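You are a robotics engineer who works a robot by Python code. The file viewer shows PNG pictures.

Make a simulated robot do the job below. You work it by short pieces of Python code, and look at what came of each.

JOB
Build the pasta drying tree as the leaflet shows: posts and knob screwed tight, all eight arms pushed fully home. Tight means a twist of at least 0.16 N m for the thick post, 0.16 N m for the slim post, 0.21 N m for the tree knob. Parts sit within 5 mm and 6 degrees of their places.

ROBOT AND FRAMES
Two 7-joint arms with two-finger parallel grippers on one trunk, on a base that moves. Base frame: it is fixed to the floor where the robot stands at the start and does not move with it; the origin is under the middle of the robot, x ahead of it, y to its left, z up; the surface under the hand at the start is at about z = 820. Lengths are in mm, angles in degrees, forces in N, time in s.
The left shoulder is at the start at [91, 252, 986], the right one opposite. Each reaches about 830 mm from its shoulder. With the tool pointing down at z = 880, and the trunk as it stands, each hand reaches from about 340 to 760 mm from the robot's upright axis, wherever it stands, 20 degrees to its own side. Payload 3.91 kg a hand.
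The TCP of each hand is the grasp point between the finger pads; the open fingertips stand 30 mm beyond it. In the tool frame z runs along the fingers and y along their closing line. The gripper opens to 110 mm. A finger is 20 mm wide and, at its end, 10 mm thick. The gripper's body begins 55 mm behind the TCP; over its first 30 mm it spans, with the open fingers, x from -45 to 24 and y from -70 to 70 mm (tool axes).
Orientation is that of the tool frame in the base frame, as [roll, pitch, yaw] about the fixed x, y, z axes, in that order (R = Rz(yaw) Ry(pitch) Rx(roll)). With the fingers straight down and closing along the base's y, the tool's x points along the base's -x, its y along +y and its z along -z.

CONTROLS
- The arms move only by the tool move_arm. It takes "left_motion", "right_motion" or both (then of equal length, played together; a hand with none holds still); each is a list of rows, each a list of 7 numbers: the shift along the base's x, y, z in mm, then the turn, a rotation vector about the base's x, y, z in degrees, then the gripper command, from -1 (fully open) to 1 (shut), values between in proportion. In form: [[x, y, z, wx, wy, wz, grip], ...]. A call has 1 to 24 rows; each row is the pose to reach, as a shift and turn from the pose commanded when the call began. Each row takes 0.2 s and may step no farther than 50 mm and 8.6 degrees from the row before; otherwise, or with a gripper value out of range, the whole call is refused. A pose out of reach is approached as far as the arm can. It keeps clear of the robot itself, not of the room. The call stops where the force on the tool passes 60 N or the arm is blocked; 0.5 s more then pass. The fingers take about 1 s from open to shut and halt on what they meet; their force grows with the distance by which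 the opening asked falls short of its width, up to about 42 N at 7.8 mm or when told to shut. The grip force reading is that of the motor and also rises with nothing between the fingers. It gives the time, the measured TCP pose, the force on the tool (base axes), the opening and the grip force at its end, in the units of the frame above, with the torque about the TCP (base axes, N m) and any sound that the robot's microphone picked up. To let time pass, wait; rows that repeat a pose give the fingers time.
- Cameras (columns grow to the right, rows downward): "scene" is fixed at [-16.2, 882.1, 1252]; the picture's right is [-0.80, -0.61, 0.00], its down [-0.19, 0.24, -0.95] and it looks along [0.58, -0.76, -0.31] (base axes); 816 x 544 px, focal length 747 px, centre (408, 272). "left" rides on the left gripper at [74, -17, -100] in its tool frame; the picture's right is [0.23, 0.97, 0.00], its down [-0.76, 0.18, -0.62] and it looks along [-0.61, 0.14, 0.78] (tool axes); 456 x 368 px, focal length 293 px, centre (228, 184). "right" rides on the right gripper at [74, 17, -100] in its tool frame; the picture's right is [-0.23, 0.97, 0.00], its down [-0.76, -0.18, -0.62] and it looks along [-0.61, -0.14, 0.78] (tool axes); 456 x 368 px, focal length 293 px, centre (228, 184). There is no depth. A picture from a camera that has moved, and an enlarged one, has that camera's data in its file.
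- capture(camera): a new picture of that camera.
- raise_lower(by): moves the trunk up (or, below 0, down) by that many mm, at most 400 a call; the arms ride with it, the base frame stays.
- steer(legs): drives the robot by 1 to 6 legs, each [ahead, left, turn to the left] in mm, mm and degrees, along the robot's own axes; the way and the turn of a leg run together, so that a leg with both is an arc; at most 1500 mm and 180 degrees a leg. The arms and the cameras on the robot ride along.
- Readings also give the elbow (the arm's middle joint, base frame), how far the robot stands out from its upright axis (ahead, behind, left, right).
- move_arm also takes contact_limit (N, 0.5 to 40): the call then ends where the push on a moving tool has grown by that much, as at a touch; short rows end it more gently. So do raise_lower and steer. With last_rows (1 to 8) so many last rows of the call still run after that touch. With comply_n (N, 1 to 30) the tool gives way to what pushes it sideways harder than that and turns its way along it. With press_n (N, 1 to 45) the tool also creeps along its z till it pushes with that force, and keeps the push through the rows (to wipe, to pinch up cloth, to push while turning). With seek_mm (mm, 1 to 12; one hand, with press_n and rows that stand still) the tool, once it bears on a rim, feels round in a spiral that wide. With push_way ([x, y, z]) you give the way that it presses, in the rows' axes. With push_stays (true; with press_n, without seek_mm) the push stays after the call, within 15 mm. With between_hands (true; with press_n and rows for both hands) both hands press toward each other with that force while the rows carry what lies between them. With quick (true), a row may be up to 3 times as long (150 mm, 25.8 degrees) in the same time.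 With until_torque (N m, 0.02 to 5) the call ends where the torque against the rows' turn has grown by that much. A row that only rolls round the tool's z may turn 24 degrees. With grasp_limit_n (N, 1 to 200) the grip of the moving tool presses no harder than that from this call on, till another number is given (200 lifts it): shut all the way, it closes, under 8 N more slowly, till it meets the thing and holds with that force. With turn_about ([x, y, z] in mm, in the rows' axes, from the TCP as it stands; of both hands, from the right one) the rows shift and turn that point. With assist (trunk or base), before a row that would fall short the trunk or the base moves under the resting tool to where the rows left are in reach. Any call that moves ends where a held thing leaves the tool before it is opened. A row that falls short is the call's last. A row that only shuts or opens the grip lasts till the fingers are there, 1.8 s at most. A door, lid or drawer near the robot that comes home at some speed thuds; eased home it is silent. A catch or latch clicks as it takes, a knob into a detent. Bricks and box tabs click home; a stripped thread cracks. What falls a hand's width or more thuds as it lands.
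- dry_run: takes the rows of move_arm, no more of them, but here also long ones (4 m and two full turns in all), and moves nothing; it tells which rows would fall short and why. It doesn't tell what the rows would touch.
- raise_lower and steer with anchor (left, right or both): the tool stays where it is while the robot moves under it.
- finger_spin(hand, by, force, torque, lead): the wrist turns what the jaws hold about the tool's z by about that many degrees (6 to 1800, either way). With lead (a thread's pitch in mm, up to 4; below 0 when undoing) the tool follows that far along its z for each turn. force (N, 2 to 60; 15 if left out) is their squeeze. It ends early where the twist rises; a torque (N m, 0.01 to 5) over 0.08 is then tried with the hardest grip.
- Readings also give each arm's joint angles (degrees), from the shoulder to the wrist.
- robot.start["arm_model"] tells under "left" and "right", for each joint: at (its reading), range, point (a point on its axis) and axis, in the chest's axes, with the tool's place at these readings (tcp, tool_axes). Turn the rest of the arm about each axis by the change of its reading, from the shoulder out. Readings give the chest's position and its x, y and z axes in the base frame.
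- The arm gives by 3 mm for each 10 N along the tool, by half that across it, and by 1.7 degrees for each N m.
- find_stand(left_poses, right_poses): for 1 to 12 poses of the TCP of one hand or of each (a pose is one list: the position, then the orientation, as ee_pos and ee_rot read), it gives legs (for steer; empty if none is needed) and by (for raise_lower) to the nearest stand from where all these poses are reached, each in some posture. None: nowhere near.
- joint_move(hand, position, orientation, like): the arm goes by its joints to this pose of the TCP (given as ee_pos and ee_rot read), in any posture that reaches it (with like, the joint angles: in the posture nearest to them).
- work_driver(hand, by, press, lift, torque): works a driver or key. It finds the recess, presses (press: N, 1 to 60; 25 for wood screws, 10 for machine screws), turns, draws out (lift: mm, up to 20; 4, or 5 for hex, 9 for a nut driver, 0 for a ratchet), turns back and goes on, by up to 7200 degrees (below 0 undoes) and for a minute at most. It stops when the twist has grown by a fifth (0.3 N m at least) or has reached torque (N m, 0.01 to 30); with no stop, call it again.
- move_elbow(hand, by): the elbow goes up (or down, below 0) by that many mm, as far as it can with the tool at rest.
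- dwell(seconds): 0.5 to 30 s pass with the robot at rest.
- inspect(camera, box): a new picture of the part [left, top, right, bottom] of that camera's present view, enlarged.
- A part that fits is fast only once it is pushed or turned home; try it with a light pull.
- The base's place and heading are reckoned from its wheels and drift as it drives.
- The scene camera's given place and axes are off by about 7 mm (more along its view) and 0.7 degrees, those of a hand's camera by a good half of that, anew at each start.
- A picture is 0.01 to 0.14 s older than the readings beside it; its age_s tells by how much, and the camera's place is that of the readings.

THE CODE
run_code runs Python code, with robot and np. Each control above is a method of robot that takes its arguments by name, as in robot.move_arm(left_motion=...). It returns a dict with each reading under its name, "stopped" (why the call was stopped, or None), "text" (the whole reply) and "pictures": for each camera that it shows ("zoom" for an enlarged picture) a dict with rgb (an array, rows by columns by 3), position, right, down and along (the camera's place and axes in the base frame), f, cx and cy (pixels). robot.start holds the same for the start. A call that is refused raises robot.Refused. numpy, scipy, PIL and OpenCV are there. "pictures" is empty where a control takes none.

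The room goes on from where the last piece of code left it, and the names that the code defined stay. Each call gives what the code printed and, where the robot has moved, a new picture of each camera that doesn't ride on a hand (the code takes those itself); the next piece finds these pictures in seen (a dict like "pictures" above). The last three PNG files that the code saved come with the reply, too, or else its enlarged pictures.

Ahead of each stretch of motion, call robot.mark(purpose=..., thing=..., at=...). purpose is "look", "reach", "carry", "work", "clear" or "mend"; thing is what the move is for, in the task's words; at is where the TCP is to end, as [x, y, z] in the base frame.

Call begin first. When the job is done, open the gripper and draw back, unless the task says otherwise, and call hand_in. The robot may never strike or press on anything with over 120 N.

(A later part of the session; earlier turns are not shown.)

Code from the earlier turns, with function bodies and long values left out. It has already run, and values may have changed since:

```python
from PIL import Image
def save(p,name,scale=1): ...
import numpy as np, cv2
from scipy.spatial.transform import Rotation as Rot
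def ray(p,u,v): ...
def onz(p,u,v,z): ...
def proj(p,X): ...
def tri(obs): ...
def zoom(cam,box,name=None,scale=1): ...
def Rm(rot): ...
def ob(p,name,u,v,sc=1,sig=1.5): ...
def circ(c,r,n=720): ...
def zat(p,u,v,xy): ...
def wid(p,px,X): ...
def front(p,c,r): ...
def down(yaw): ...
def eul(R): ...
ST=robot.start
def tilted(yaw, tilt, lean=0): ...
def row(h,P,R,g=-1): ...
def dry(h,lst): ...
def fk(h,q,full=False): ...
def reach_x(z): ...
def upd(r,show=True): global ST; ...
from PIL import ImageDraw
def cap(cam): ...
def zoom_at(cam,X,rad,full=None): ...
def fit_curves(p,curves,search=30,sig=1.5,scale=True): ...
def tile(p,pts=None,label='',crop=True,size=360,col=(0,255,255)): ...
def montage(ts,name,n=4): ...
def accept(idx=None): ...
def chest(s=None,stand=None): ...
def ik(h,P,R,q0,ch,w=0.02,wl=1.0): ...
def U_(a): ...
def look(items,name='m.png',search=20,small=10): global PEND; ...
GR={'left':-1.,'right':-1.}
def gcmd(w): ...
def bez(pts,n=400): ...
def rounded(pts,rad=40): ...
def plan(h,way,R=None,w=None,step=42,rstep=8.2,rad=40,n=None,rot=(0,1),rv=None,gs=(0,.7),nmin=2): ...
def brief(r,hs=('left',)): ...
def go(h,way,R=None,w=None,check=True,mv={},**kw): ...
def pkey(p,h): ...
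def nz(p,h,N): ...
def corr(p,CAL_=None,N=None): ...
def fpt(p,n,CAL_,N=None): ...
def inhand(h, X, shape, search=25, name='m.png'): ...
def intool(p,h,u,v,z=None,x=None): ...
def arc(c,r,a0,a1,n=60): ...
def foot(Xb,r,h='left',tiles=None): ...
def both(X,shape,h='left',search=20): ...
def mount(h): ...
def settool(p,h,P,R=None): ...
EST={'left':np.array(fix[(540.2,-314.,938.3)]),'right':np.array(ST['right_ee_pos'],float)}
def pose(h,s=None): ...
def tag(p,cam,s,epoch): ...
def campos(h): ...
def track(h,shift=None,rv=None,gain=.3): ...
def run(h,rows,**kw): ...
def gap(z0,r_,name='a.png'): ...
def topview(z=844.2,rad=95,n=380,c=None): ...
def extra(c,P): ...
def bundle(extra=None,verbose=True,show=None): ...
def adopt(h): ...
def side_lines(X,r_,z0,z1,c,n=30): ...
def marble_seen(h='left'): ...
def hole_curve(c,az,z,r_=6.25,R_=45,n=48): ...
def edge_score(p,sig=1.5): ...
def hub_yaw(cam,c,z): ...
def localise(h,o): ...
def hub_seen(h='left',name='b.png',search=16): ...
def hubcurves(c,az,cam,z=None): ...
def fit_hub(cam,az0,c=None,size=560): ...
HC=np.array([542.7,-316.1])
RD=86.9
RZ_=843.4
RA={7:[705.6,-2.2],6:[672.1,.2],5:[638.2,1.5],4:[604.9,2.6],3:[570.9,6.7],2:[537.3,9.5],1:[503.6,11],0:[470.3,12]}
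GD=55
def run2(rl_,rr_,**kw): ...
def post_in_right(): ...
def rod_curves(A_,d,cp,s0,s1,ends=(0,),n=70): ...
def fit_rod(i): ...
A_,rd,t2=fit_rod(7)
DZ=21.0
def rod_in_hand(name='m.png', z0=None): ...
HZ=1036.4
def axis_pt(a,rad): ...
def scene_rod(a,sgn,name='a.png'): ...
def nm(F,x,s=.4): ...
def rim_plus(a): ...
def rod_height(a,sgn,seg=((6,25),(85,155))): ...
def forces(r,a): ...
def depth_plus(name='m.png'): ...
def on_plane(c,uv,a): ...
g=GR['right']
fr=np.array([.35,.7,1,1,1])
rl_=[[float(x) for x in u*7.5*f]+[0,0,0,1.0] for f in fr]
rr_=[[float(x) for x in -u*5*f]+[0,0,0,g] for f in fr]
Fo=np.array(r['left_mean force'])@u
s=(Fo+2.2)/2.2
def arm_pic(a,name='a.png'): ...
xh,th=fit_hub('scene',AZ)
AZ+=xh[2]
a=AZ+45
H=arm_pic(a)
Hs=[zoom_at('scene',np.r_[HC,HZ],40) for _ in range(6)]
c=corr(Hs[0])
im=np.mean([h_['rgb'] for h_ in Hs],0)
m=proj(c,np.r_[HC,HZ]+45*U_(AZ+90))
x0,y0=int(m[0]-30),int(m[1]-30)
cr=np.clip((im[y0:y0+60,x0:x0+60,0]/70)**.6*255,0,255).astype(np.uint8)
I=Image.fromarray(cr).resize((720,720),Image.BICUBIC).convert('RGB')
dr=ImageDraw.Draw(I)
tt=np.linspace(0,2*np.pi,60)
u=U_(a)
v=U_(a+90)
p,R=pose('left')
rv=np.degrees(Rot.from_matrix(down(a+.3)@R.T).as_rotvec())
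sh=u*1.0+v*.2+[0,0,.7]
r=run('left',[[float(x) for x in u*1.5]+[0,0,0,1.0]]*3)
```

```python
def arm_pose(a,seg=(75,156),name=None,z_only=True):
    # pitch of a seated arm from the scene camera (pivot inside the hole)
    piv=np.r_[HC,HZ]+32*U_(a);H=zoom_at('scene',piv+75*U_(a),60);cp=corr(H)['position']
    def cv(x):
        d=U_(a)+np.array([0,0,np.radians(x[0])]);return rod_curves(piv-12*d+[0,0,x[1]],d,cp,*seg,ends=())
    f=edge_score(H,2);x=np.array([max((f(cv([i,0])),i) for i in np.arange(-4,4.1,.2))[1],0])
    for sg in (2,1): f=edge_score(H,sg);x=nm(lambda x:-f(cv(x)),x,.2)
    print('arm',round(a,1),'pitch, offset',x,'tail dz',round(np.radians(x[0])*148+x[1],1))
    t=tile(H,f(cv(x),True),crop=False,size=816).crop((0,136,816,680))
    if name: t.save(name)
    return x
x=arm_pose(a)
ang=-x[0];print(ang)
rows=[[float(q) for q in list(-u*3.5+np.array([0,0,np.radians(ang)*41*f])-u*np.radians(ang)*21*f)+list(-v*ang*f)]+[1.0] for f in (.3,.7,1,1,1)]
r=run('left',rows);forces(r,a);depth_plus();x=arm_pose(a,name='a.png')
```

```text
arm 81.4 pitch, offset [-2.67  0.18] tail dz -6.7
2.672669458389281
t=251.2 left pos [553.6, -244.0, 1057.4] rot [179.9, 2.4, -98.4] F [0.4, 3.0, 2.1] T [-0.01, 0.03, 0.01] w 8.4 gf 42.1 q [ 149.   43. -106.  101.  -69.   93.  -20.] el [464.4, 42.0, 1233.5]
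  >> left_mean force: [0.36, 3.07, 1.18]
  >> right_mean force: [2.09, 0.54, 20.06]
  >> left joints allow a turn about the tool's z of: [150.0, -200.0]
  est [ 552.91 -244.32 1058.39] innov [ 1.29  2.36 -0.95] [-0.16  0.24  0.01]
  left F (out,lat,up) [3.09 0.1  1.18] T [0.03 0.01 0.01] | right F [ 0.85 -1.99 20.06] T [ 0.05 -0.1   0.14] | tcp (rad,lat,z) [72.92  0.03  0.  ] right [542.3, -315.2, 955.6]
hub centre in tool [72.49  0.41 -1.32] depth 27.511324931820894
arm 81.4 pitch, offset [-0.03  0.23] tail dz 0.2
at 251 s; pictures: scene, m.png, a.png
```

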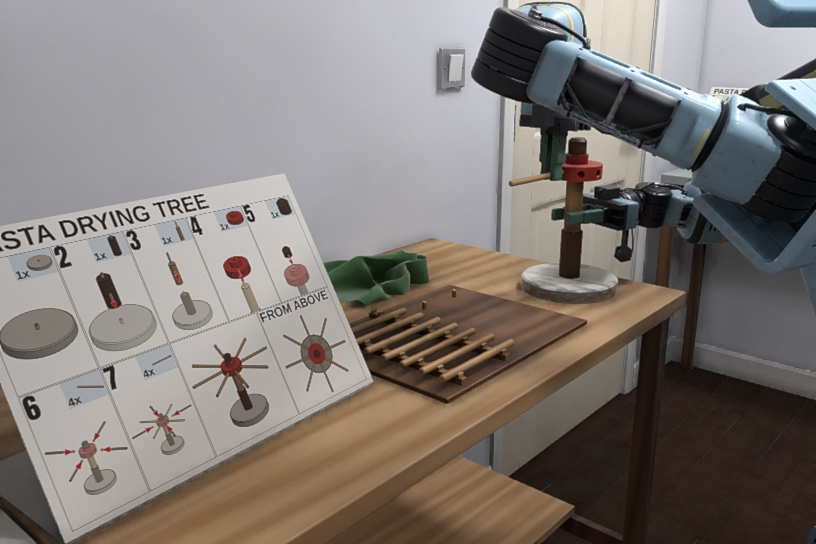

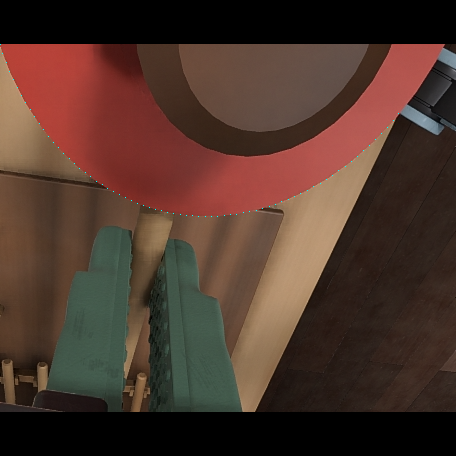

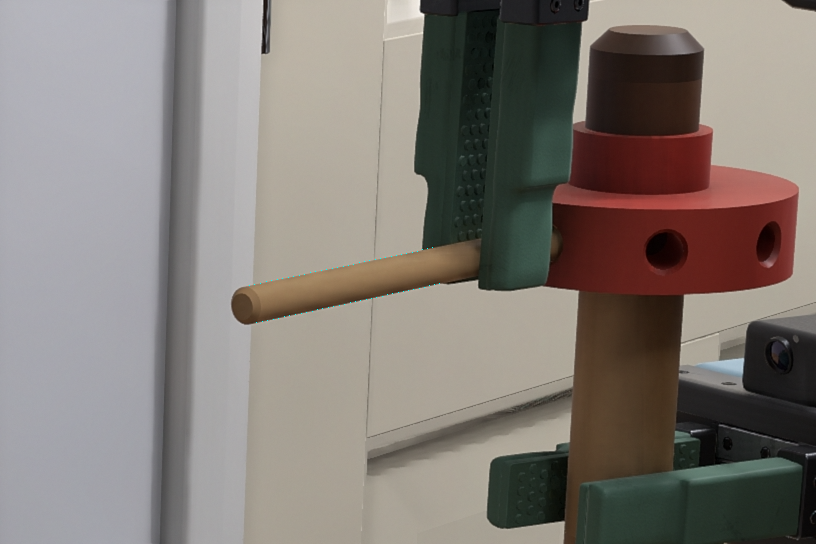

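```python
robot.mark(purpose='clear',thing='arm 1',at=[float(x) for x in axis_pt(a,73)+[0,0,35]])
r=run('left',[[0,0,0,0,0,0,gcmd(26)]]);forces(r,a);track('left')
x=arm_pose(a);H=arm_pic(a)
```

```text
t=251.8 left pos [552.9, -246.7, 1057.5] rot [179.9, 2.4, -98.4] F [0.4, -0.5, -0.6] T [-0.03, -0.01, -0.01] w 25.5 gf 0.1 q [ 148.   43. -106.  101.  -69.   93.  -20.] el [462.5, 40.6, 1231.8]
  >> left_mean force: [0.46, 1.1, 0.09]
  >> right_mean force: [1.88, 1.19, 20.38]
  >> left joints allow a turn about the tool's z of: [150.0, -200.0]
  est [ 552.94 -246.86 1058.27] innov [ 0.12 -2.54 -0.41] [-0.08  0.12  0.01]
  left F (out,lat,up) [ 1.16 -0.29  0.09] T [-0.01  0.03 -0.01] | right F [ 1.46 -1.68 20.38] T [ 0.09 -0.03  0.16] | tcp (rad,lat,z) [70.14  0.32  0.1 ] right [542.3, -315.1, 955.6]
arm 81.4 pitch, offset [-2.4   0.27] tail dz -5.9
at 252 s; pictures: scene, a.png
```

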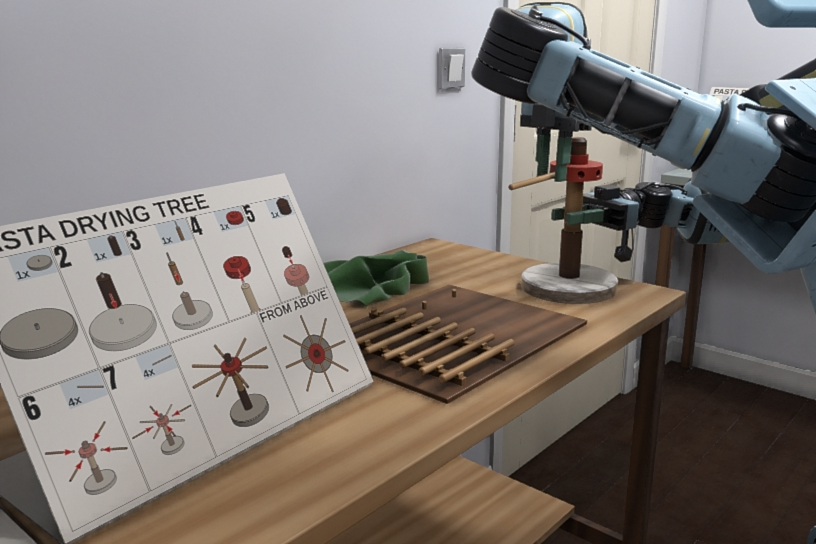

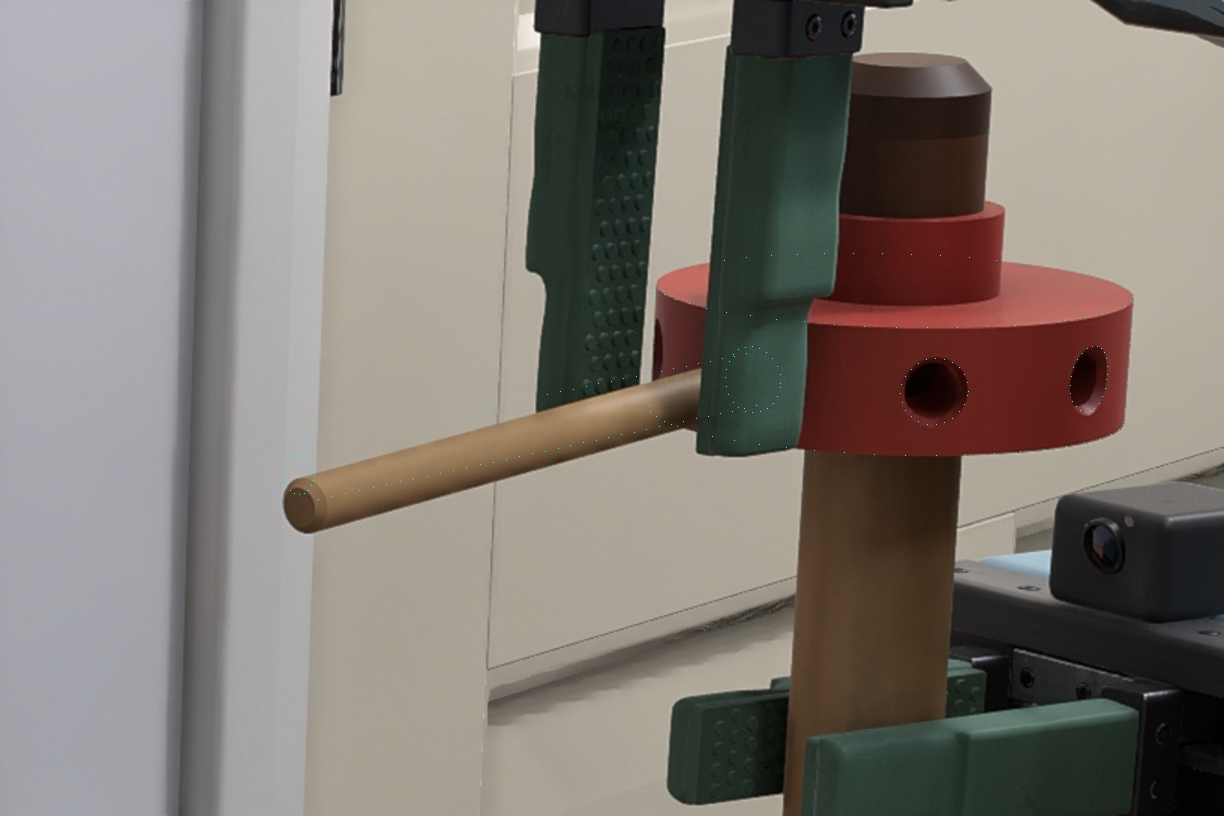

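```python
def to_rod(i,sgn,via=None,name=''):
    global A_,rd
    p,R=pose('left');s=GD if sgn>0 else 160-GD;G=np.r_[RA[i],RZ_]+s*U_(RD)
    robot.mark(purpose='reach',thing=name,at=[float(G[0]),float(G[1]),RZ_+DZ])
    way=(via or [p+[0,0,45]])+[[G[0]*.75+p[0]*.25,-45,1095],[G[0],G[1],985],[G[0],G[1],900]]
    r=go('left',way,down(RD),w=26,rad=40,rot=(.15,.95))
    A_,rd,t=fit_rod(i);t.save('b.png');return r
def grab(sgn):
    s=GD if sgn>0 else 160-GD;G=A_+s*U_(rd)+[0,0,DZ]
    rows=plan('left',[G],down(rd),w=22,step=16);rows+=[rows[-1][:6]+[1.0]]
    r=run('left',rows);assert 7<r['left_grip_width']<10.5;return r
r=to_rod(6,1,name='arm 2')
```

```text
t=255.8 left pos [675.0, 55.7, 901.2] rot [-179.8, 0.2, -93.0] F [-0.1, -0.2, -0.1] T [0.01, -0.01, -0.02] w 25.5 gf 0.1 q [ 137.   73. -117.   83.  -84.   81.  -62.] el [399.9, 183.4, 1135.5]
  >> left joints allow a turn about the tool's z of: [110.0, -230.0]
  est [675.11  55.26 900.41] innov [0.11 0.47 1.36] [ 0.19 -0.21  0.1 ]
rod 6 [-0.18 -0.32  2.29] end [672.09   2.5  843.4 ] dir 86.58176391712637 ends seen [0]
at 256 s; pictures: scene, b.png
```

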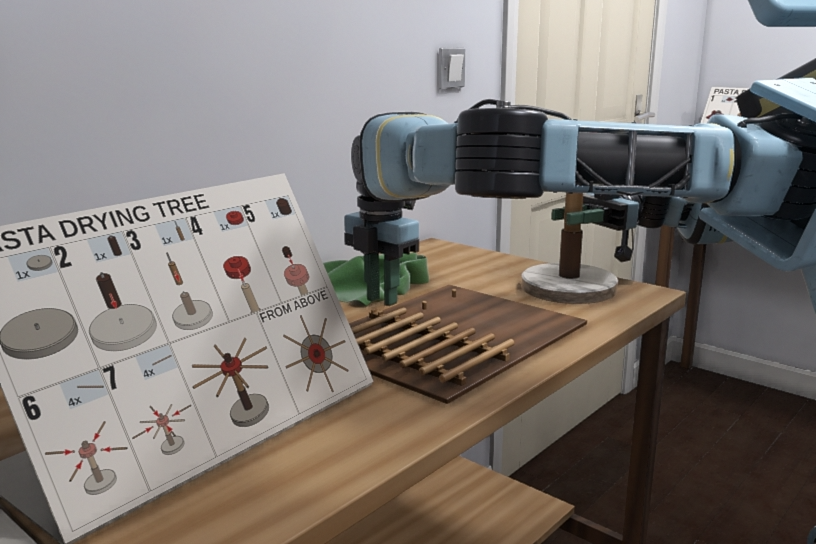

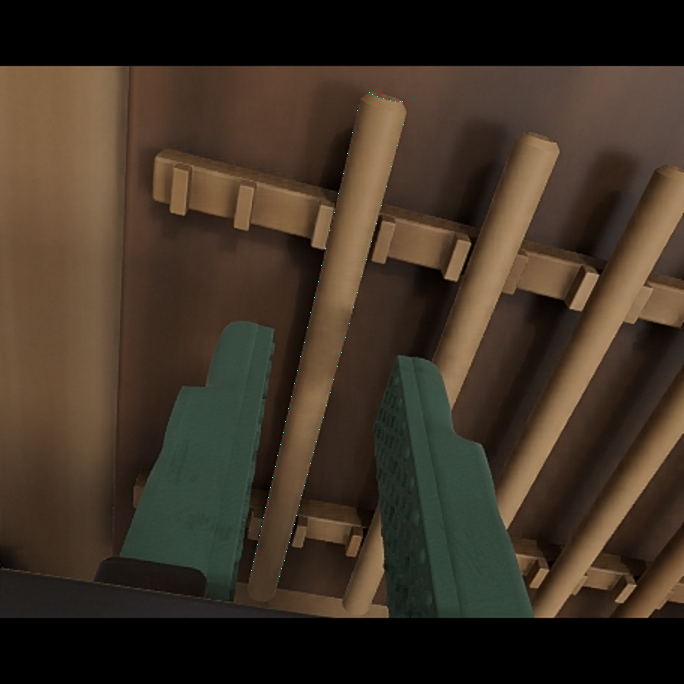

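```python
def tip_in_hand():
    H=tag(zoom('left',[215,0,295,64]),'left',ST,1);P,R,_=H['T']['left'];tt=np.linspace(0,2*np.pi,60);t2=np.linspace(np.pi*1.08,np.pi*1.92,30)
    cv=lambda x:[P+np.stack([np.full_like(tt,x[0]),x[1]+3.5*np.cos(tt),DZ+3.5*np.sin(tt)],1)@R.T,P+np.stack([np.full_like(t2,x[0]-1.5),x[1]+5*np.cos(t2),DZ+5*np.sin(t2)],1)@R.T]
    f=edge_score(H,1.2);x=np.array([max((f(cv([i,-.1])),i) for i in np.arange(52,58,.1))[1],-.1]);x=nm(lambda x:-f(cv(x)),x,.1)
    print('tip in tool',x);return x,tile(H,f(cv(x),True),crop=False,size=456)
def carry(a,sgn,via,name,gapmm=6):
    p,R=pose('left');yaw=a if sgn>0 else a-180
    robot.mark(purpose='carry',thing=name,at=[float(x) for x in axis_pt(a,20+GD)])
    return go('left',[p+[0,0,80]]+via+[axis_pt(a,45+gapmm+GD)],down(yaw),rad=40,step=40,rot=(.15,.85))
grab(1);tp,t0=tip_in_hand()
a=AZ+135
r=carry(a,1,[[590,-45,1098],axis_pt(a,125)+[0,0,38]],'arm 2');forces(r,a)
e,t1=rim_plus(a);montage([t0,t1],'m.png')
H=scene_rod(a,1);save(cap('left'),'l.png',2)
```

```text
t=257.6 left pos [676.6, 58.5, 864.9] rot [179.9, -0.1, -93.4] F [-0.2, 0.2, -0.7] T [0.03, -0.02, 0.02] w 8.4 gf 41.9 q [ 132.   73. -117.   81.  -84.   76.  -64.] el [401.7, 181.1, 1125.4]
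  >> left joints allow a turn about the tool's z of: [100.0, -230.0]
  est [675.56  57.49 864.63] innov [0.65 0.31 0.78] [-0.09  0.11  0.02]
tip in tool [55.25 -0.12]
t=261.5 left pos [437.4, -299.5, 1058.1] rot [179.9, 0.0, -8.9] F [-0.1, 0.5, 0.3] T [0.01, 0.0, 0.02] w 8.4 gf 42.2 q [148.  37. -99. 116. -65.  88.  91.] el [468.4, 7.2, 1243.9]
  >> left joints allow a turn about the tool's z of: [270.0, -90.0]
  est [ 437.75 -300.08 1057.46] innov [-0.48  0.42  0.19] [-0.1   0.02 -0.28]
  left F (out,lat,up) [ 0.17 -0.48  0.3 ] T [-0.01 -0.    0.02] | right F [-1.71 -1.37 20.4 ] T [ 0.   -0.07  0.06] | tcp (rad,lat,z) [106.6   -0.63   0.7 ] right [542.3, -315.2, 955.6]
hub as seen: radial, lateral [ 0.09 -0.96]
at 262 s; pictures: scene, m.png, a.png, l.png
```

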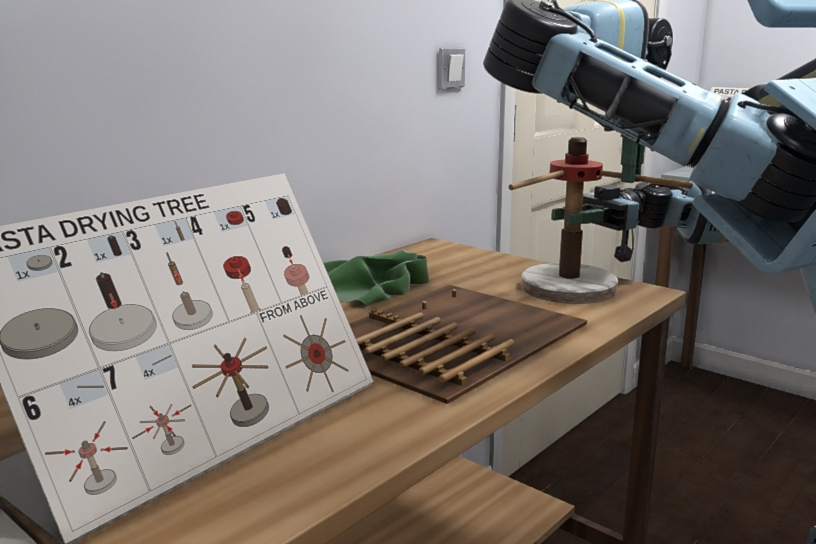

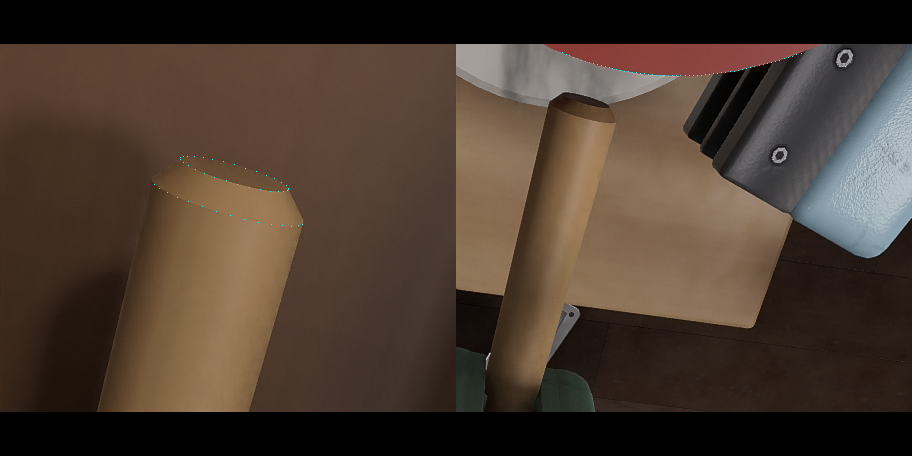

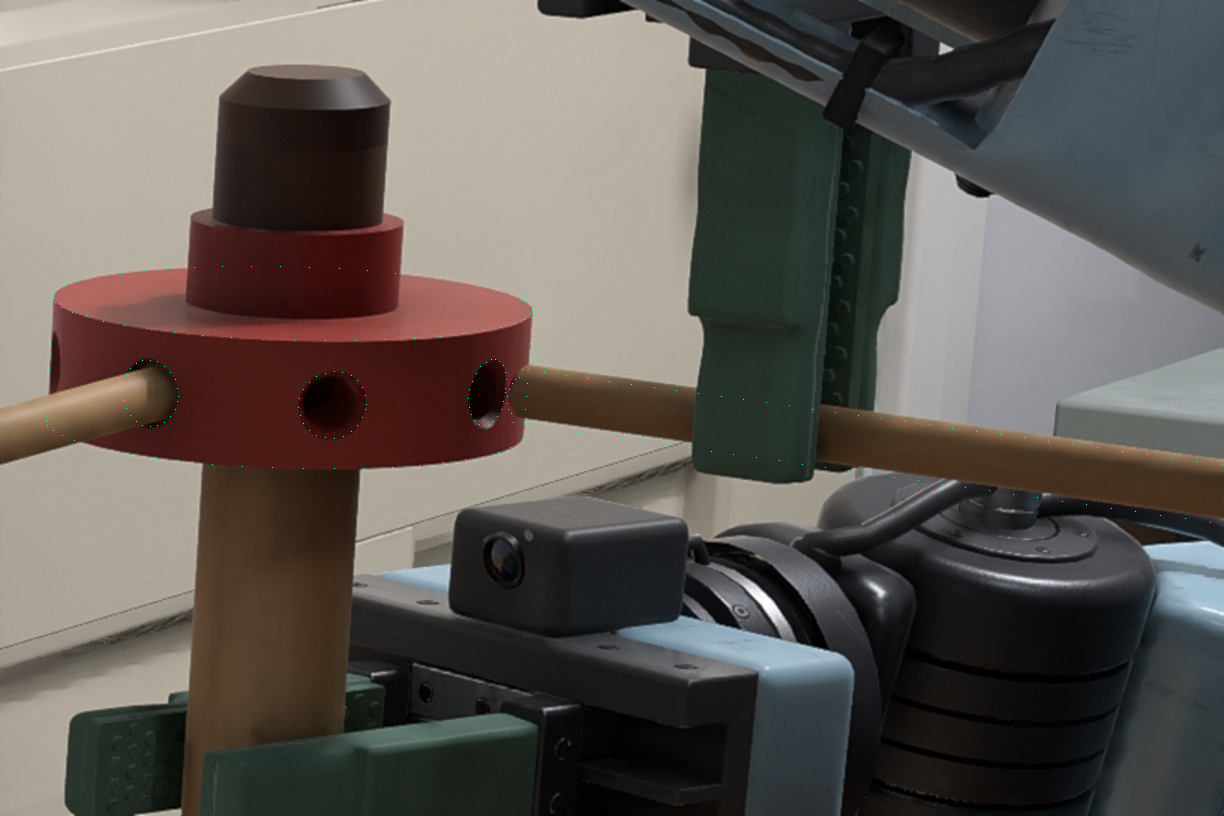

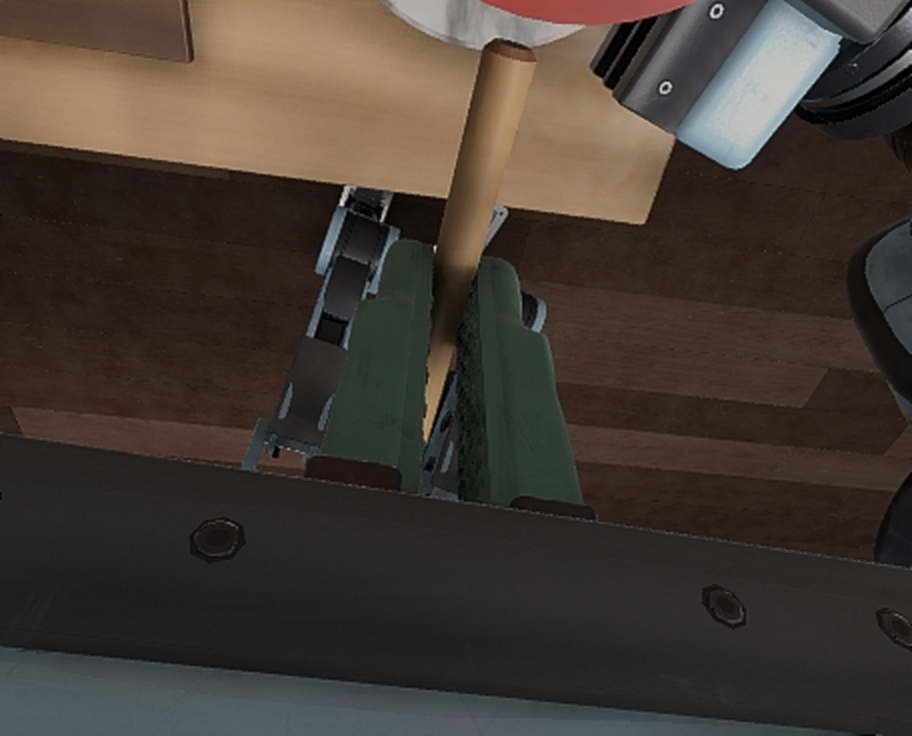

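```python
print('right wrist cable top',zat(corr(H),1005/1.5,488/1.5,[471,-492]),zat(corr(H),560/1.5,515/1.5,[512,-392]))
EST['left']-=e
def insert(a,sgn,tipd,dz=0,over=8.5,counter=2.0,name=''):
    p,R=pose('left');u=U_(a);v=U_(a+90);yaw=a if sgn>0 else a-180
    robot.mark(purpose='work',thing=name,at=[float(x) for x in axis_pt(a,20+tipd)])
    rv=np.degrees(Rot.from_matrix(down(yaw)@R.T).as_rotvec())
    d=axis_pt(a,20+tipd)-p;D=-(d@u);lat=d+u*D;lat[2]=dz
    print('travel',D,'side',lat@v,'dz',dz,'turn',rv)
    ss=[1.5,4,7,11,16,21,D-5,D-2,D];fs=[.25,.5,.75,1,1]
    rl_=[[float(x) for x in list(lat-u*s)+list(rv)]+[1.0] for s in ss]+[[float(x) for x in list(lat-u*(D+over*f))+list(rv+v*.11*over*f)]+[1.0] for f in fs]
    g=GR['right'];rr_=[[0,0,0,0,0,0,g]]*len(ss)+[[float(x) for x in u*counter*f]+[0,0,0,g] for f in fs]
    r=run2(rl_,rr_) if counter else run('left',rl_)
    forces(r,a);return r
x,t2=rod_height(a,1,seg=((8,35),(75,140)))
p,R=pose('left')
r=insert(a,1,tp[0],dz=HZ-(p[2]-DZ+x[0]),name='arm 2')
depth_plus();arm_pose(a,name='a.png')
```

```text
right wrist cable top [ 463.89 -494.49  993.93] [ 516.41 -390.15  998.53]
rod height offset, pitch [ 0.81 -0.11] z at grip 1037.2712259070968
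travel 30.822577463759103 side -0.8560403431739573 dz -0.871217910877931 turn [ 0.05 -0.01  0.14]
t=264.5 left pos [468.8, -303.5, 1057.3] rot [-179.9, 0.3, -8.7] F [-20.2, 3.7, 0.9] T [0.11, 0.39, 0.06] w 8.5 gf 42.1 q [146.  36. -99. 110. -67.  90.  86.] el [470.9, 5.4, 1240.7]
t=264.5 right pos [542.6, -315.2, 955.6] rot [-0.1, 89.1, 67.7] F [11.3, 0.9, 18.7] T [0.1, 0.22, 0.25] w 28.4 gf 41.7 q [ 84.  11. -68.  80. -46.  31. 102.] el [217.8, -660.2, 935.1]
  >> left joints allow a turn about the tool's z of: [260.0, -90.0]
  >> right joints allow a turn about the tool's z of: [140.0, -280.0]
  est [ 468.56 -304.08 1056.84] innov [-8.15  2.01  0.86] [ 0.28  1.21 -0.08]
  est [ 542.35 -315.14  956.14] innov [ 2.14 -1.01 -0.28] [ 0.07  0.14 -0.25]
  left F (out,lat,up) [20.53 -0.63  0.9 ] T [-0.05 -0.4   0.06] | right F [-11.04  -2.58  18.7 ] T [-0.07 -0.23  0.25] | tcp (rad,lat,z) [74.95 -1.38 -0.1 ] right [542.6, -315.2, 955.6]
hub centre in tool [74.69  0.51  1.02] depth 25.31057378518311
arm 171.4 pitch, offset [-0.55  0.  ] tail dz -1.4
at 265 s; pictures: scene, m.png, a.png
```

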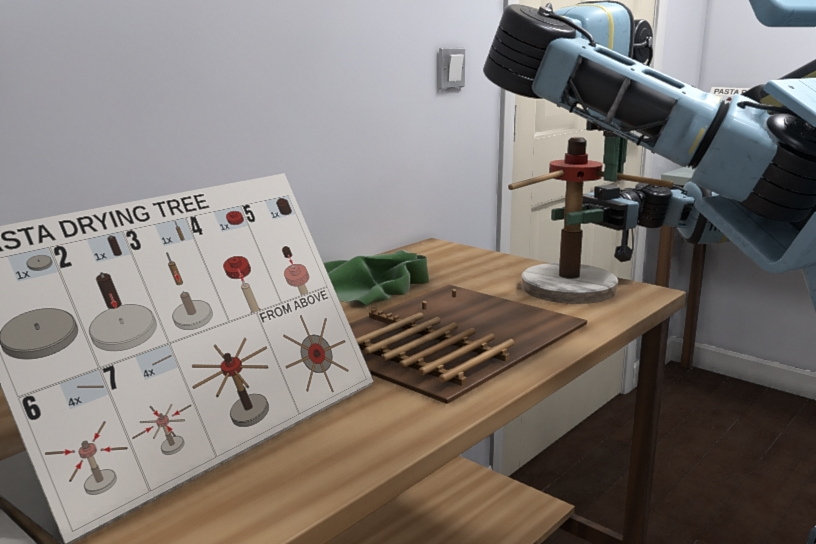

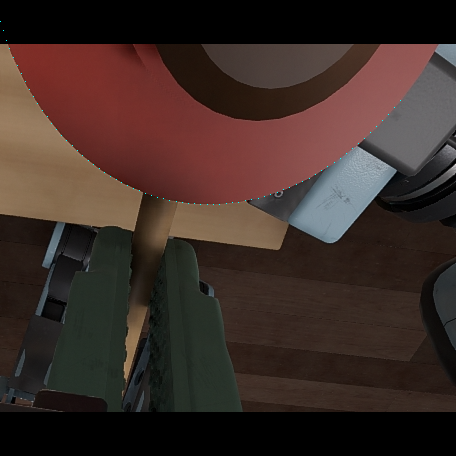

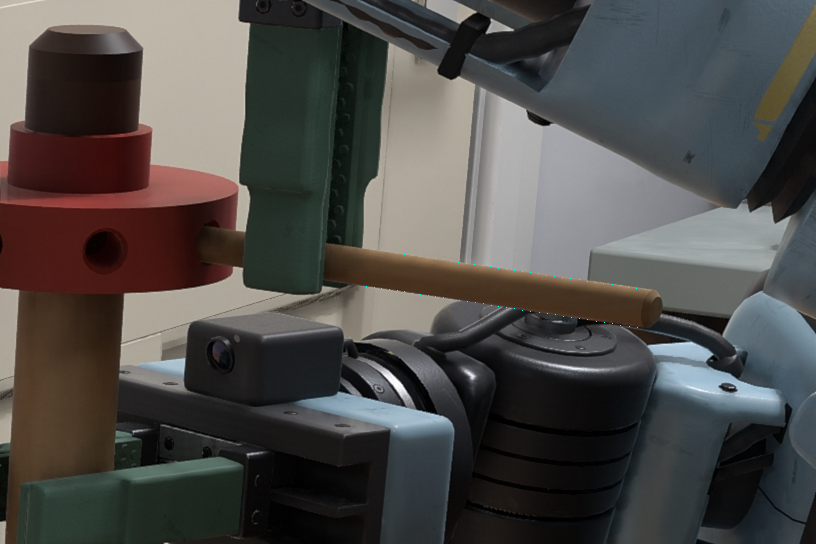

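```python
u=U_(a);v=U_(a+90);g=GR['right']
fs=[.35,.7,1,1,1];back=9.6
r=run2([[float(x) for x in list(u*back*f)+list(-v*.12*back*f)]+[1.0] for f in fs],[[float(x) for x in -u*2*f]+[0,0,0,g] for f in fs]);forces(r,a)
d=depth_plus();x=arm_pose(a)
```

```text
t=265.6 left pos [467.7, -303.1, 1057.1] rot [179.9, -0.2, -8.7] F [0.8, 1.0, 1.8] T [-0.02, -0.07, 0.0] w 8.4 gf 42.1 q [146.  37. -99. 111. -67.  89.  87.] el [472.1, 4.8, 1240.0]
t=265.6 right pos [542.3, -315.2, 955.5] rot [-17.8, 88.9, 50.2] F [0.6, 1.7, 19.5] T [-0.04, 0.02, 0.03] w 28.4 gf 41.8 q [ 84.  11. -68.  81. -46.  30. 102.] el [212.8, -660.9, 931.3]
  >> left_mean force: [0.37, -0.58, 0.5]
  >> right_mean force: [1.14, 1.62, 19.72]
  >> left joints allow a turn about the tool's z of: [260.0, -90.0]
  >> right joints allow a turn about the tool's z of: [140.0, -280.0]
  est [ 467.38 -302.86 1056.93] innov [ 8.32 -0.71  0.29] [-0.45 -1.6   0.  ]
  est [ 541.82 -315.46  956.24] innov [-2.51 -0.06  0.33] [ 0.05 -0.29  0.07]
  left F (out,lat,up) [-0.45  0.52  0.5 ] T [0.01 0.07 0.  ] | right F [-0.88 -1.77 19.72] T [ 0.04 -0.01  0.03] | tcp (rad,lat,z) [76.1  -1.61 -0.3 ] right [542.3, -315.2, 955.5]
hub centre in tool [75.5   0.55  0.85] depth 24.496612711667098
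arm 171.4 pitch, offset [-0.84 -0.52] tail dz -2.7
at 266 s; pictures: scene, m.png
```

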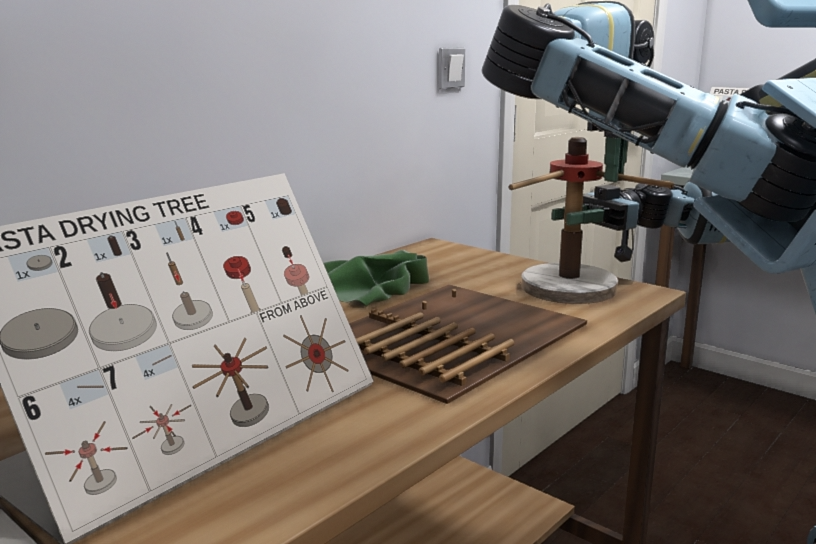

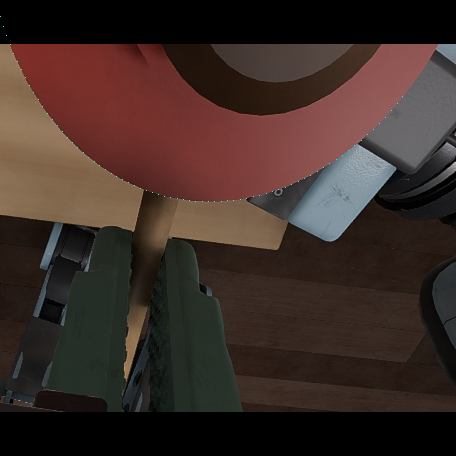

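```python
r=run('left',[[float(x) for x in list(-u*s)+list(v*.08*s)]+[1.0] for s in (2,3.8)]);forces(r,a);d=depth_plus()
def release(a,name):
    p,R=pose('left');robot.mark(purpose='clear',thing=name,at=[float(x) for x in p+[0,0,45]])
    r=run('left',[[0,0,0,0,0,0,gcmd(26)]]);track('left');return r
def tail(a,name='a.png'):
    # end face of a seated arm in the scene camera: radius and height, taking it to lie in its hole's plane
    X=np.r_[HC,HZ-6]+180*U_(a);H=zoom_at('scene',X,30);tt=np.linspace(0,2*np.pi,50);cp=corr(H)['position']
    def cv(x):
        c=X+x[0]*U_(a)+[0,0,x[1]];ring=np.outer(np.cos(tt),U_(a+90))+np.outer(np.sin(tt),[0,0,1])
        return [c+3.5*ring,c-1.5*U_(a)+5*ring]+rod_curves(c,-U_(a)+[0,0,.042],cp,2,20,ends=(),n=25)
    f=edge_score(H,1.2);x=np.array(max((f(cv([i,j])),i,j) for i in np.arange(-8,8.1,.5) for j in np.arange(-2,2.1,.5))[1:]);x=nm(lambda x:-f(cv(x)),x,.2)
    print('arm',round(a,1),'end radius',round(180+x[0],1),'dz',round(x[1]-6,1));return tile(H,f(cv(x),True),size=280)
release(a,'arm 2');montage([tail(a),tail(AZ+45)],'a.png')
xh,th=fit_hub('scene',AZ)
r=to_rod(0,-1,name='arm 3')
```

```text
t=266.5 left pos [468.4, -304.6, 1057.7] rot [179.9, 0.1, -8.7] F [-4.0, 0.9, 0.8] T [0.02, 0.06, 0.03] w 8.4 gf 41.7 q [146.  37. -99. 110. -67.  90.  86.] el [469.4, 2.4, 1237.5]
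  >> left joints allow a turn about the tool's z of: [260.0, -90.0]
  est [ 468.31 -303.81 1057.05] innov [-2.82 -1.28  0.39] [0.09 0.6  0.  ]
  left F (out,lat,up) [ 4.09 -0.29  0.8 ] T [-0.01 -0.06  0.03] | right F [-3.04 -1.98 20.4 ] T [ 0.02 -0.15  0.04] | tcp (rad,lat,z) [75.18 -0.23  0.3 ] right [542.5, -315.2, 955.5]
hub centre in tool [74.71  0.51  0.79] depth 25.287487615524242
t=267.9 left pos [470.0, -303.7, 1055.5] rot [180.0, 0.0, -8.7] F [-0.1, -0.2, -0.3] T [0.02, 0.0, 0.0] w 25.6 gf 0.1 q [146.  37. -99. 111. -67.  89.  87.] el [469.1, 5.8, 1237.9]
  >> left_mean force: [-0.38, 0.54, 0.55]
  >> right_mean force: [1.44, 1.47, 19.92]
  >> left joints allow a turn about the tool's z of: [260.0, -90.0]
  est [ 468.56 -303.73 1056.75] innov [ 0.84  0.27 -0.99] [ 0.08 -0.11 -0.  ]
arm 171.4 end radius 180.0 dz -6.3
arm 81.4 end radius 179.5 dz -5.9
scene hub lateral 0.25 -> [ 542.47 -316.21] z 1036.34 az 36.08
t=271.4 left pos [477.0, 116.3, 899.5] rot [180.0, -0.1, -93.1] F [-0.1, 0.7, 0.2] T [0.01, 0.0, -0.01] w 25.6 gf 0.0 q [ 127.  111. -100.  124.  -94.   90.  -57.] el [211.7, 277.0, 1093.6]
  >> left joints allow a turn about the tool's z of: [110.0, -230.0]
  est [476.27 116.73 899.99] innov [ 0.99 -0.37 -0.03] [-0.1   0.01 -0.  ]
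rod 0 [-0.01 -0.51  0.94] end [469.83  12.97 843.4 ] dir 86.38523917599899 ends seen [160]
at 271 s; pictures: scene, m.png, a.png, b.png
```

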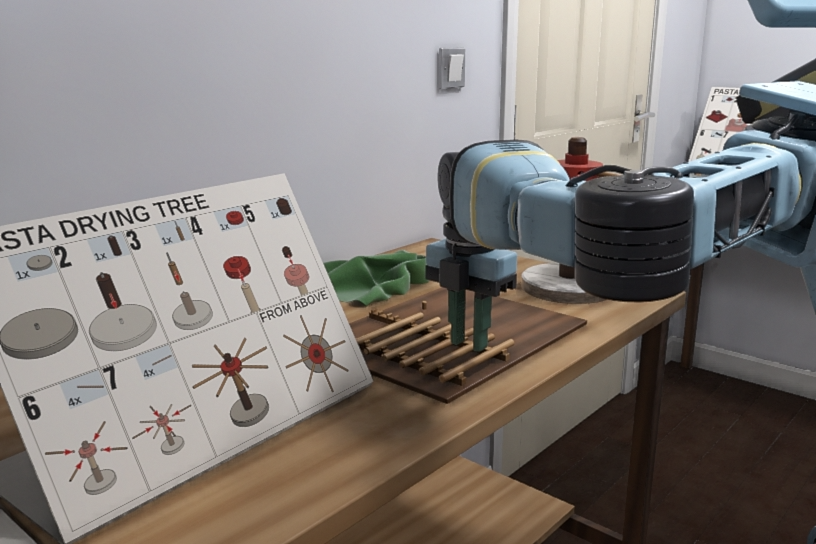

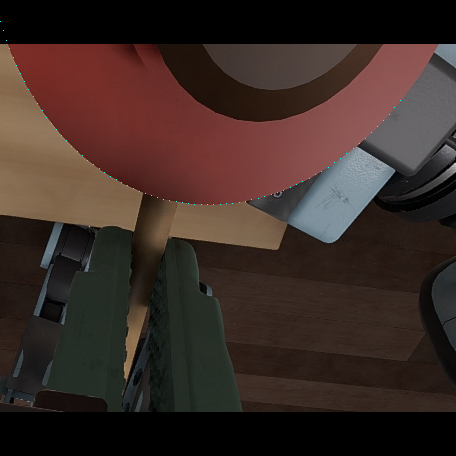

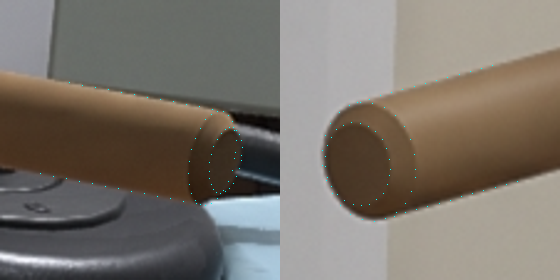

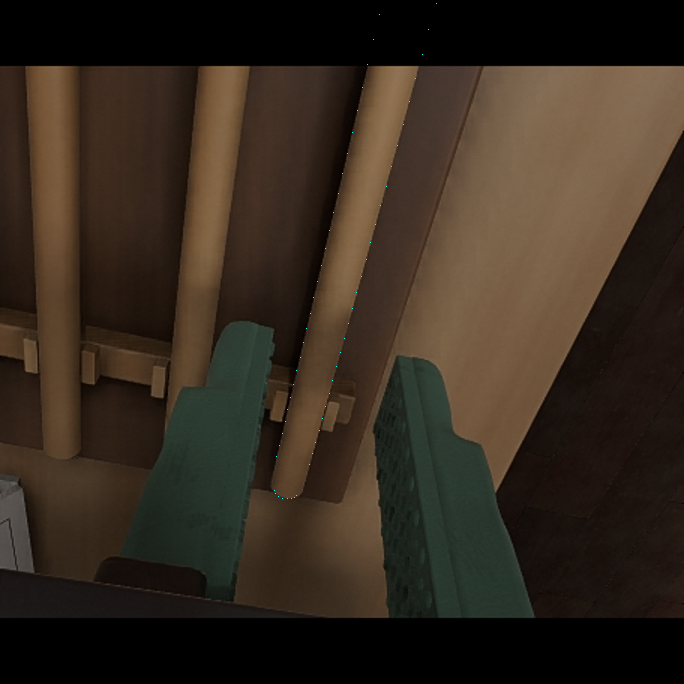

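```python
AZ=36.25;HC=np.array([542.55,-316.15]);RD=86.5
grab(-1)
a=AZ+225
r=carry(a,-1,[[478,-30,1100],[480,-385,1100],axis_pt(a,125)+[0,0,34]],'arm 3');forces(r,a)
H=scene_rod(a,-1);save(cap('left'),'l.png',2)
Hh=tag(zoom('left',[110,110,330,288]),'left',ST,1);f=edge_score(Hh);tile(Hh,f(hubcurves(HC,AZ,corr(Hh)['position']),True),crop=False,size=912).save('m.png')
```

```text
t=272.9 left pos [477.3, 117.9, 865.3] rot [-179.9, 0.0, -93.5] F [1.4, -0.4, 0.5] T [0.0, 0.01, 0.0] w 8.6 gf 42.3 q [ 126.  110. -106.  123.  -97.   84.  -57.] el [215.3, 274.8, 1091.0]
  >> left joints allow a turn about the tool's z of: [110.0, -230.0]
  est [476.54 117.76 864.7 ] innov [0.3  0.02 1.01] [-0.01 -0.1   0.11]
t=277.5 left pos [526.9, -422.4, 1057.6] rot [179.9, -0.2, -98.5] F [-0.1, -0.3, 1.1] T [-0.02, 0.02, 0.01] w 8.6 gf 41.7 q [133.  16. -88.  79. -77.  98. -11.] el [485.9, -117.7, 1192.3]
  >> left joints allow a turn about the tool's z of: [160.0, -190.0]
  est [ 526.58 -421.28 1057.48] innov [ 0.52 -1.21  0.27] [-0.18  0.13  0.25]
  left F (out,lat,up) [ 0.31 -0.05  1.1 ] T [-0.02 -0.02  0.01] | right F [-1.47  0.99 19.6 ] T [-0.09 -0.02  0.01] | tcp (rad,lat,z) [107.39   0.7    0.2 ] right [542.3, -315.2, 955.5]
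at 278 s; pictures: scene, a.png, l.png, m.png
```

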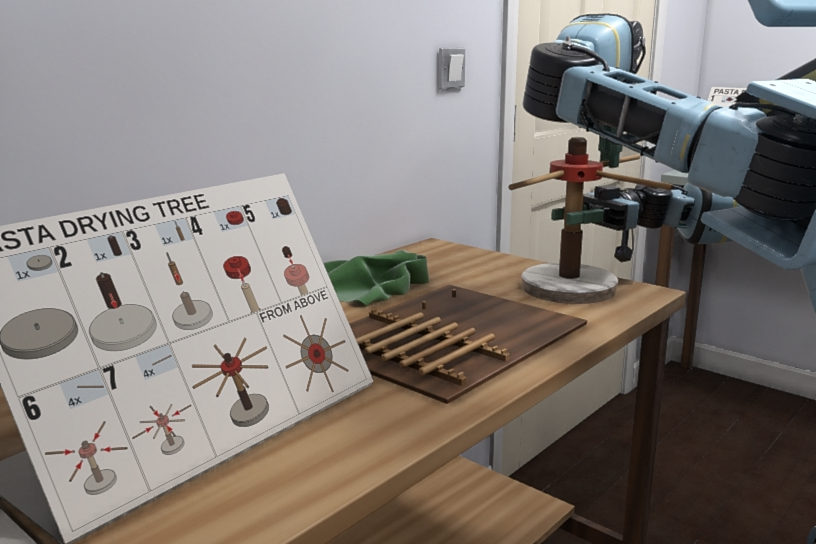

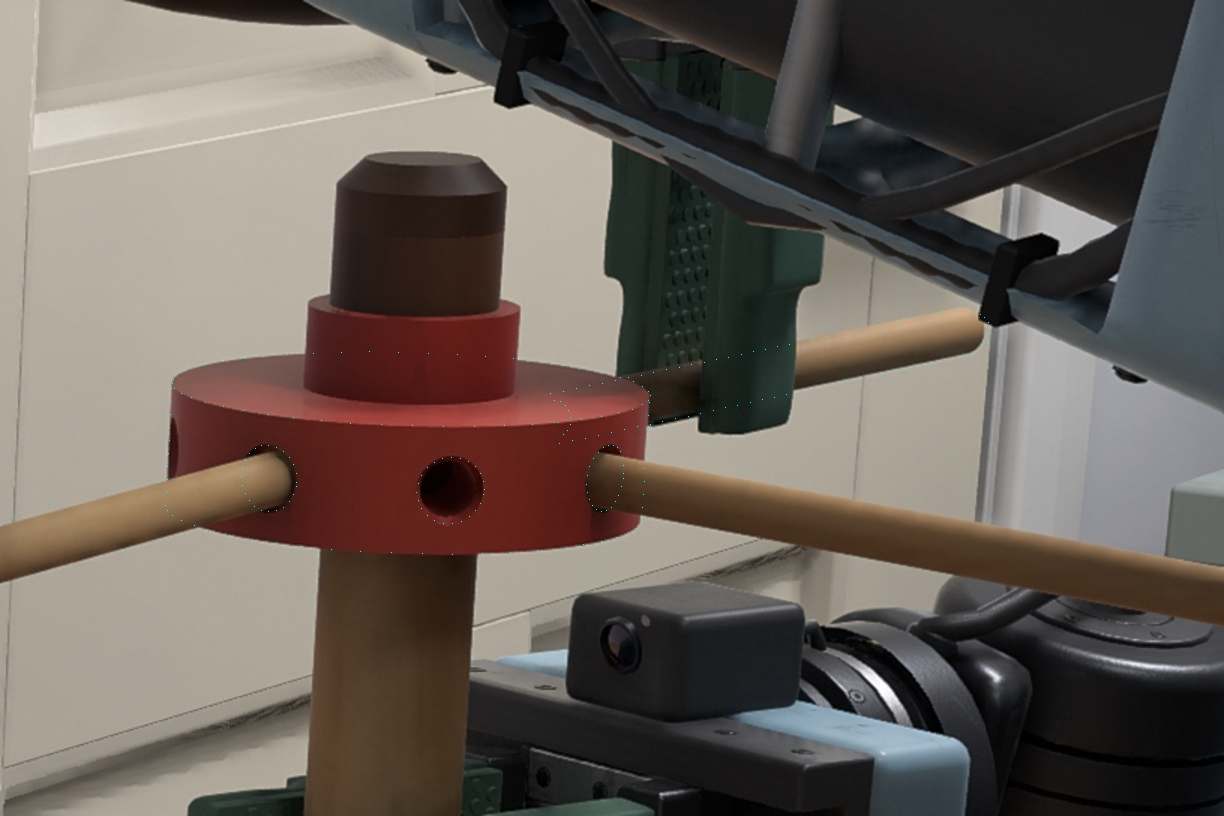

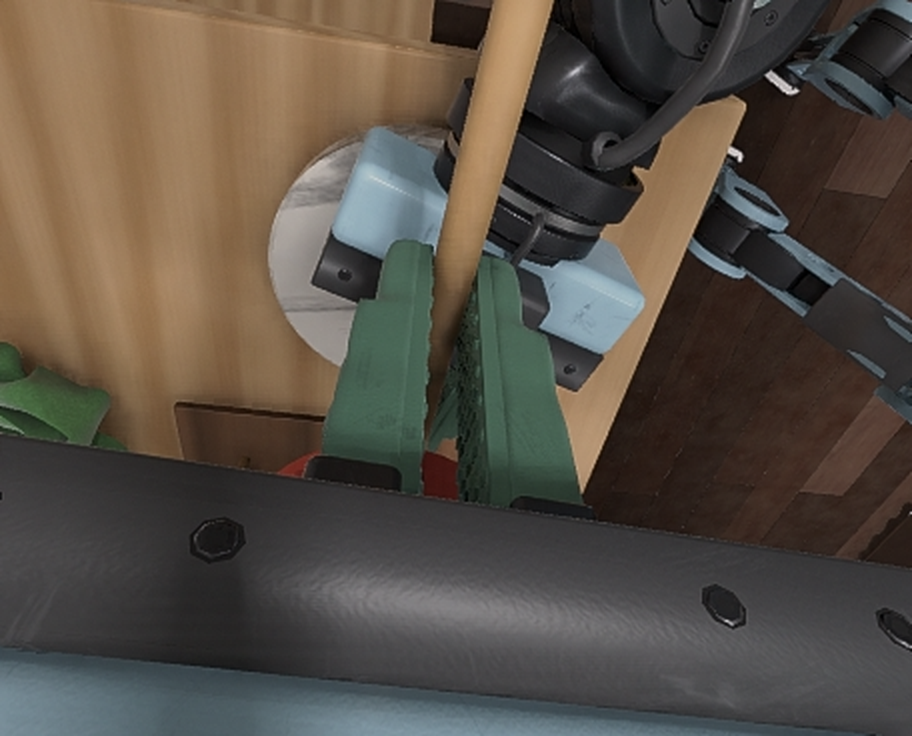

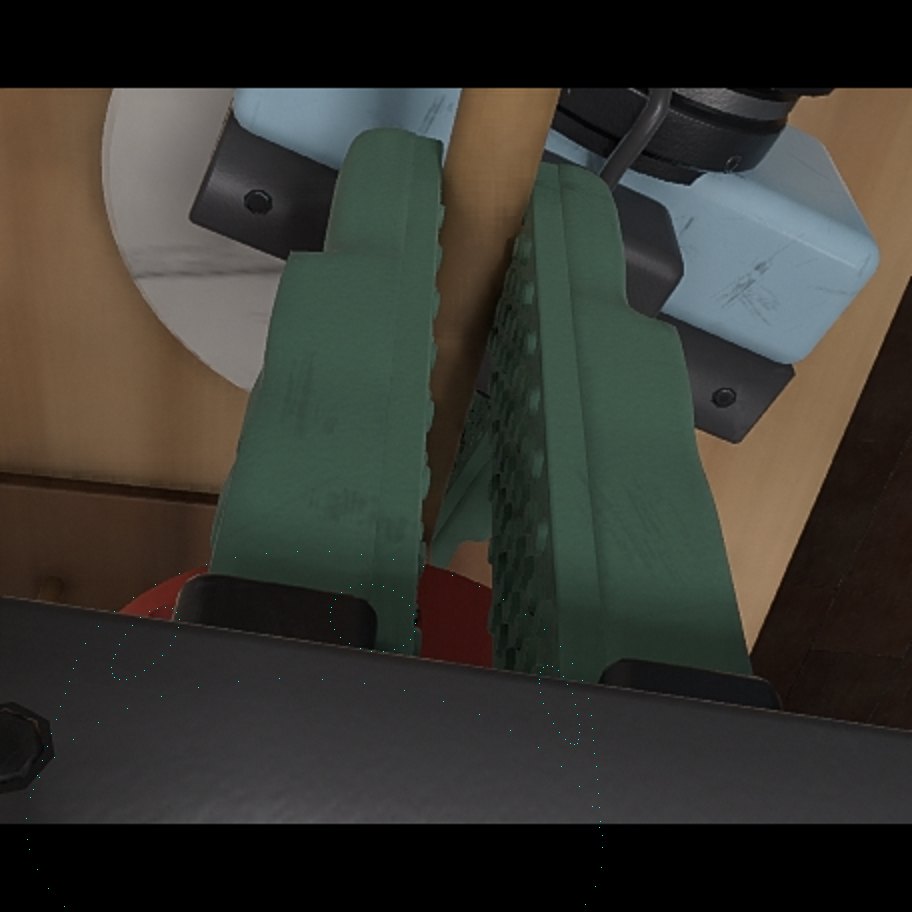

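```python
def rim_minus(a):
    H=tag(zoom('left',[130,190,245,283]),'left',ST,1);c=corr(H);u,v=U_(a)[:2],U_(a+90)[:2];cf=corr(cap('left'))
    an=np.linspace(a-80,a+80,641);uv=proj(cf,np.array([np.r_[HC+45*U_(t)[:2],HZ-12] for t in an]))
    body=217+uv[:,0]*.139
    segs=[an[(uv[:,0]<151.5)&(uv[:,1]<body-1.5)],an[(uv[:,0]>213.5)&(uv[:,0]<227)&(uv[:,1]<body-1.5)]]
    cv=lambda x:[arc(np.r_[HC+u*x[0]+v*x[1],HZ-12],44.95,s.min(),s.max(),40) for s in segs if len(s)>3]
    f=edge_score(H,2);x=np.array(max((f(cv([i,j])),i,j) for i in np.arange(-3,3.1,.5) for j in np.arange(-2.5,2.6,.5))[1:])
    for sg in (2,1): f=edge_score(H,sg);x=nm(lambda x:-f(cv(x)),x)
    print('hub as seen: radial, lateral',x,[len(s) for s in segs]);return np.r_[u*x[0]+v*x[1],0],tile(H,f(cv(x)+[hole_curve(HC+u*x[0]+v*x[1],a,HZ)],True),crop=False,size=684)
x,t2=rod_height(a,-1,seg=((100,152),));t2.save('a.png')
EST['left'][2]+=x[0]
e,t1=rim_minus(a);t1.save('m.png')
```

```text
rod height offset, pitch [0.54] z at grip 1037.018194829682
hub as seen: radial, lateral [-0.01 -0.85] [58, 50]
at 278 s; pictures: a.png, m.png
```

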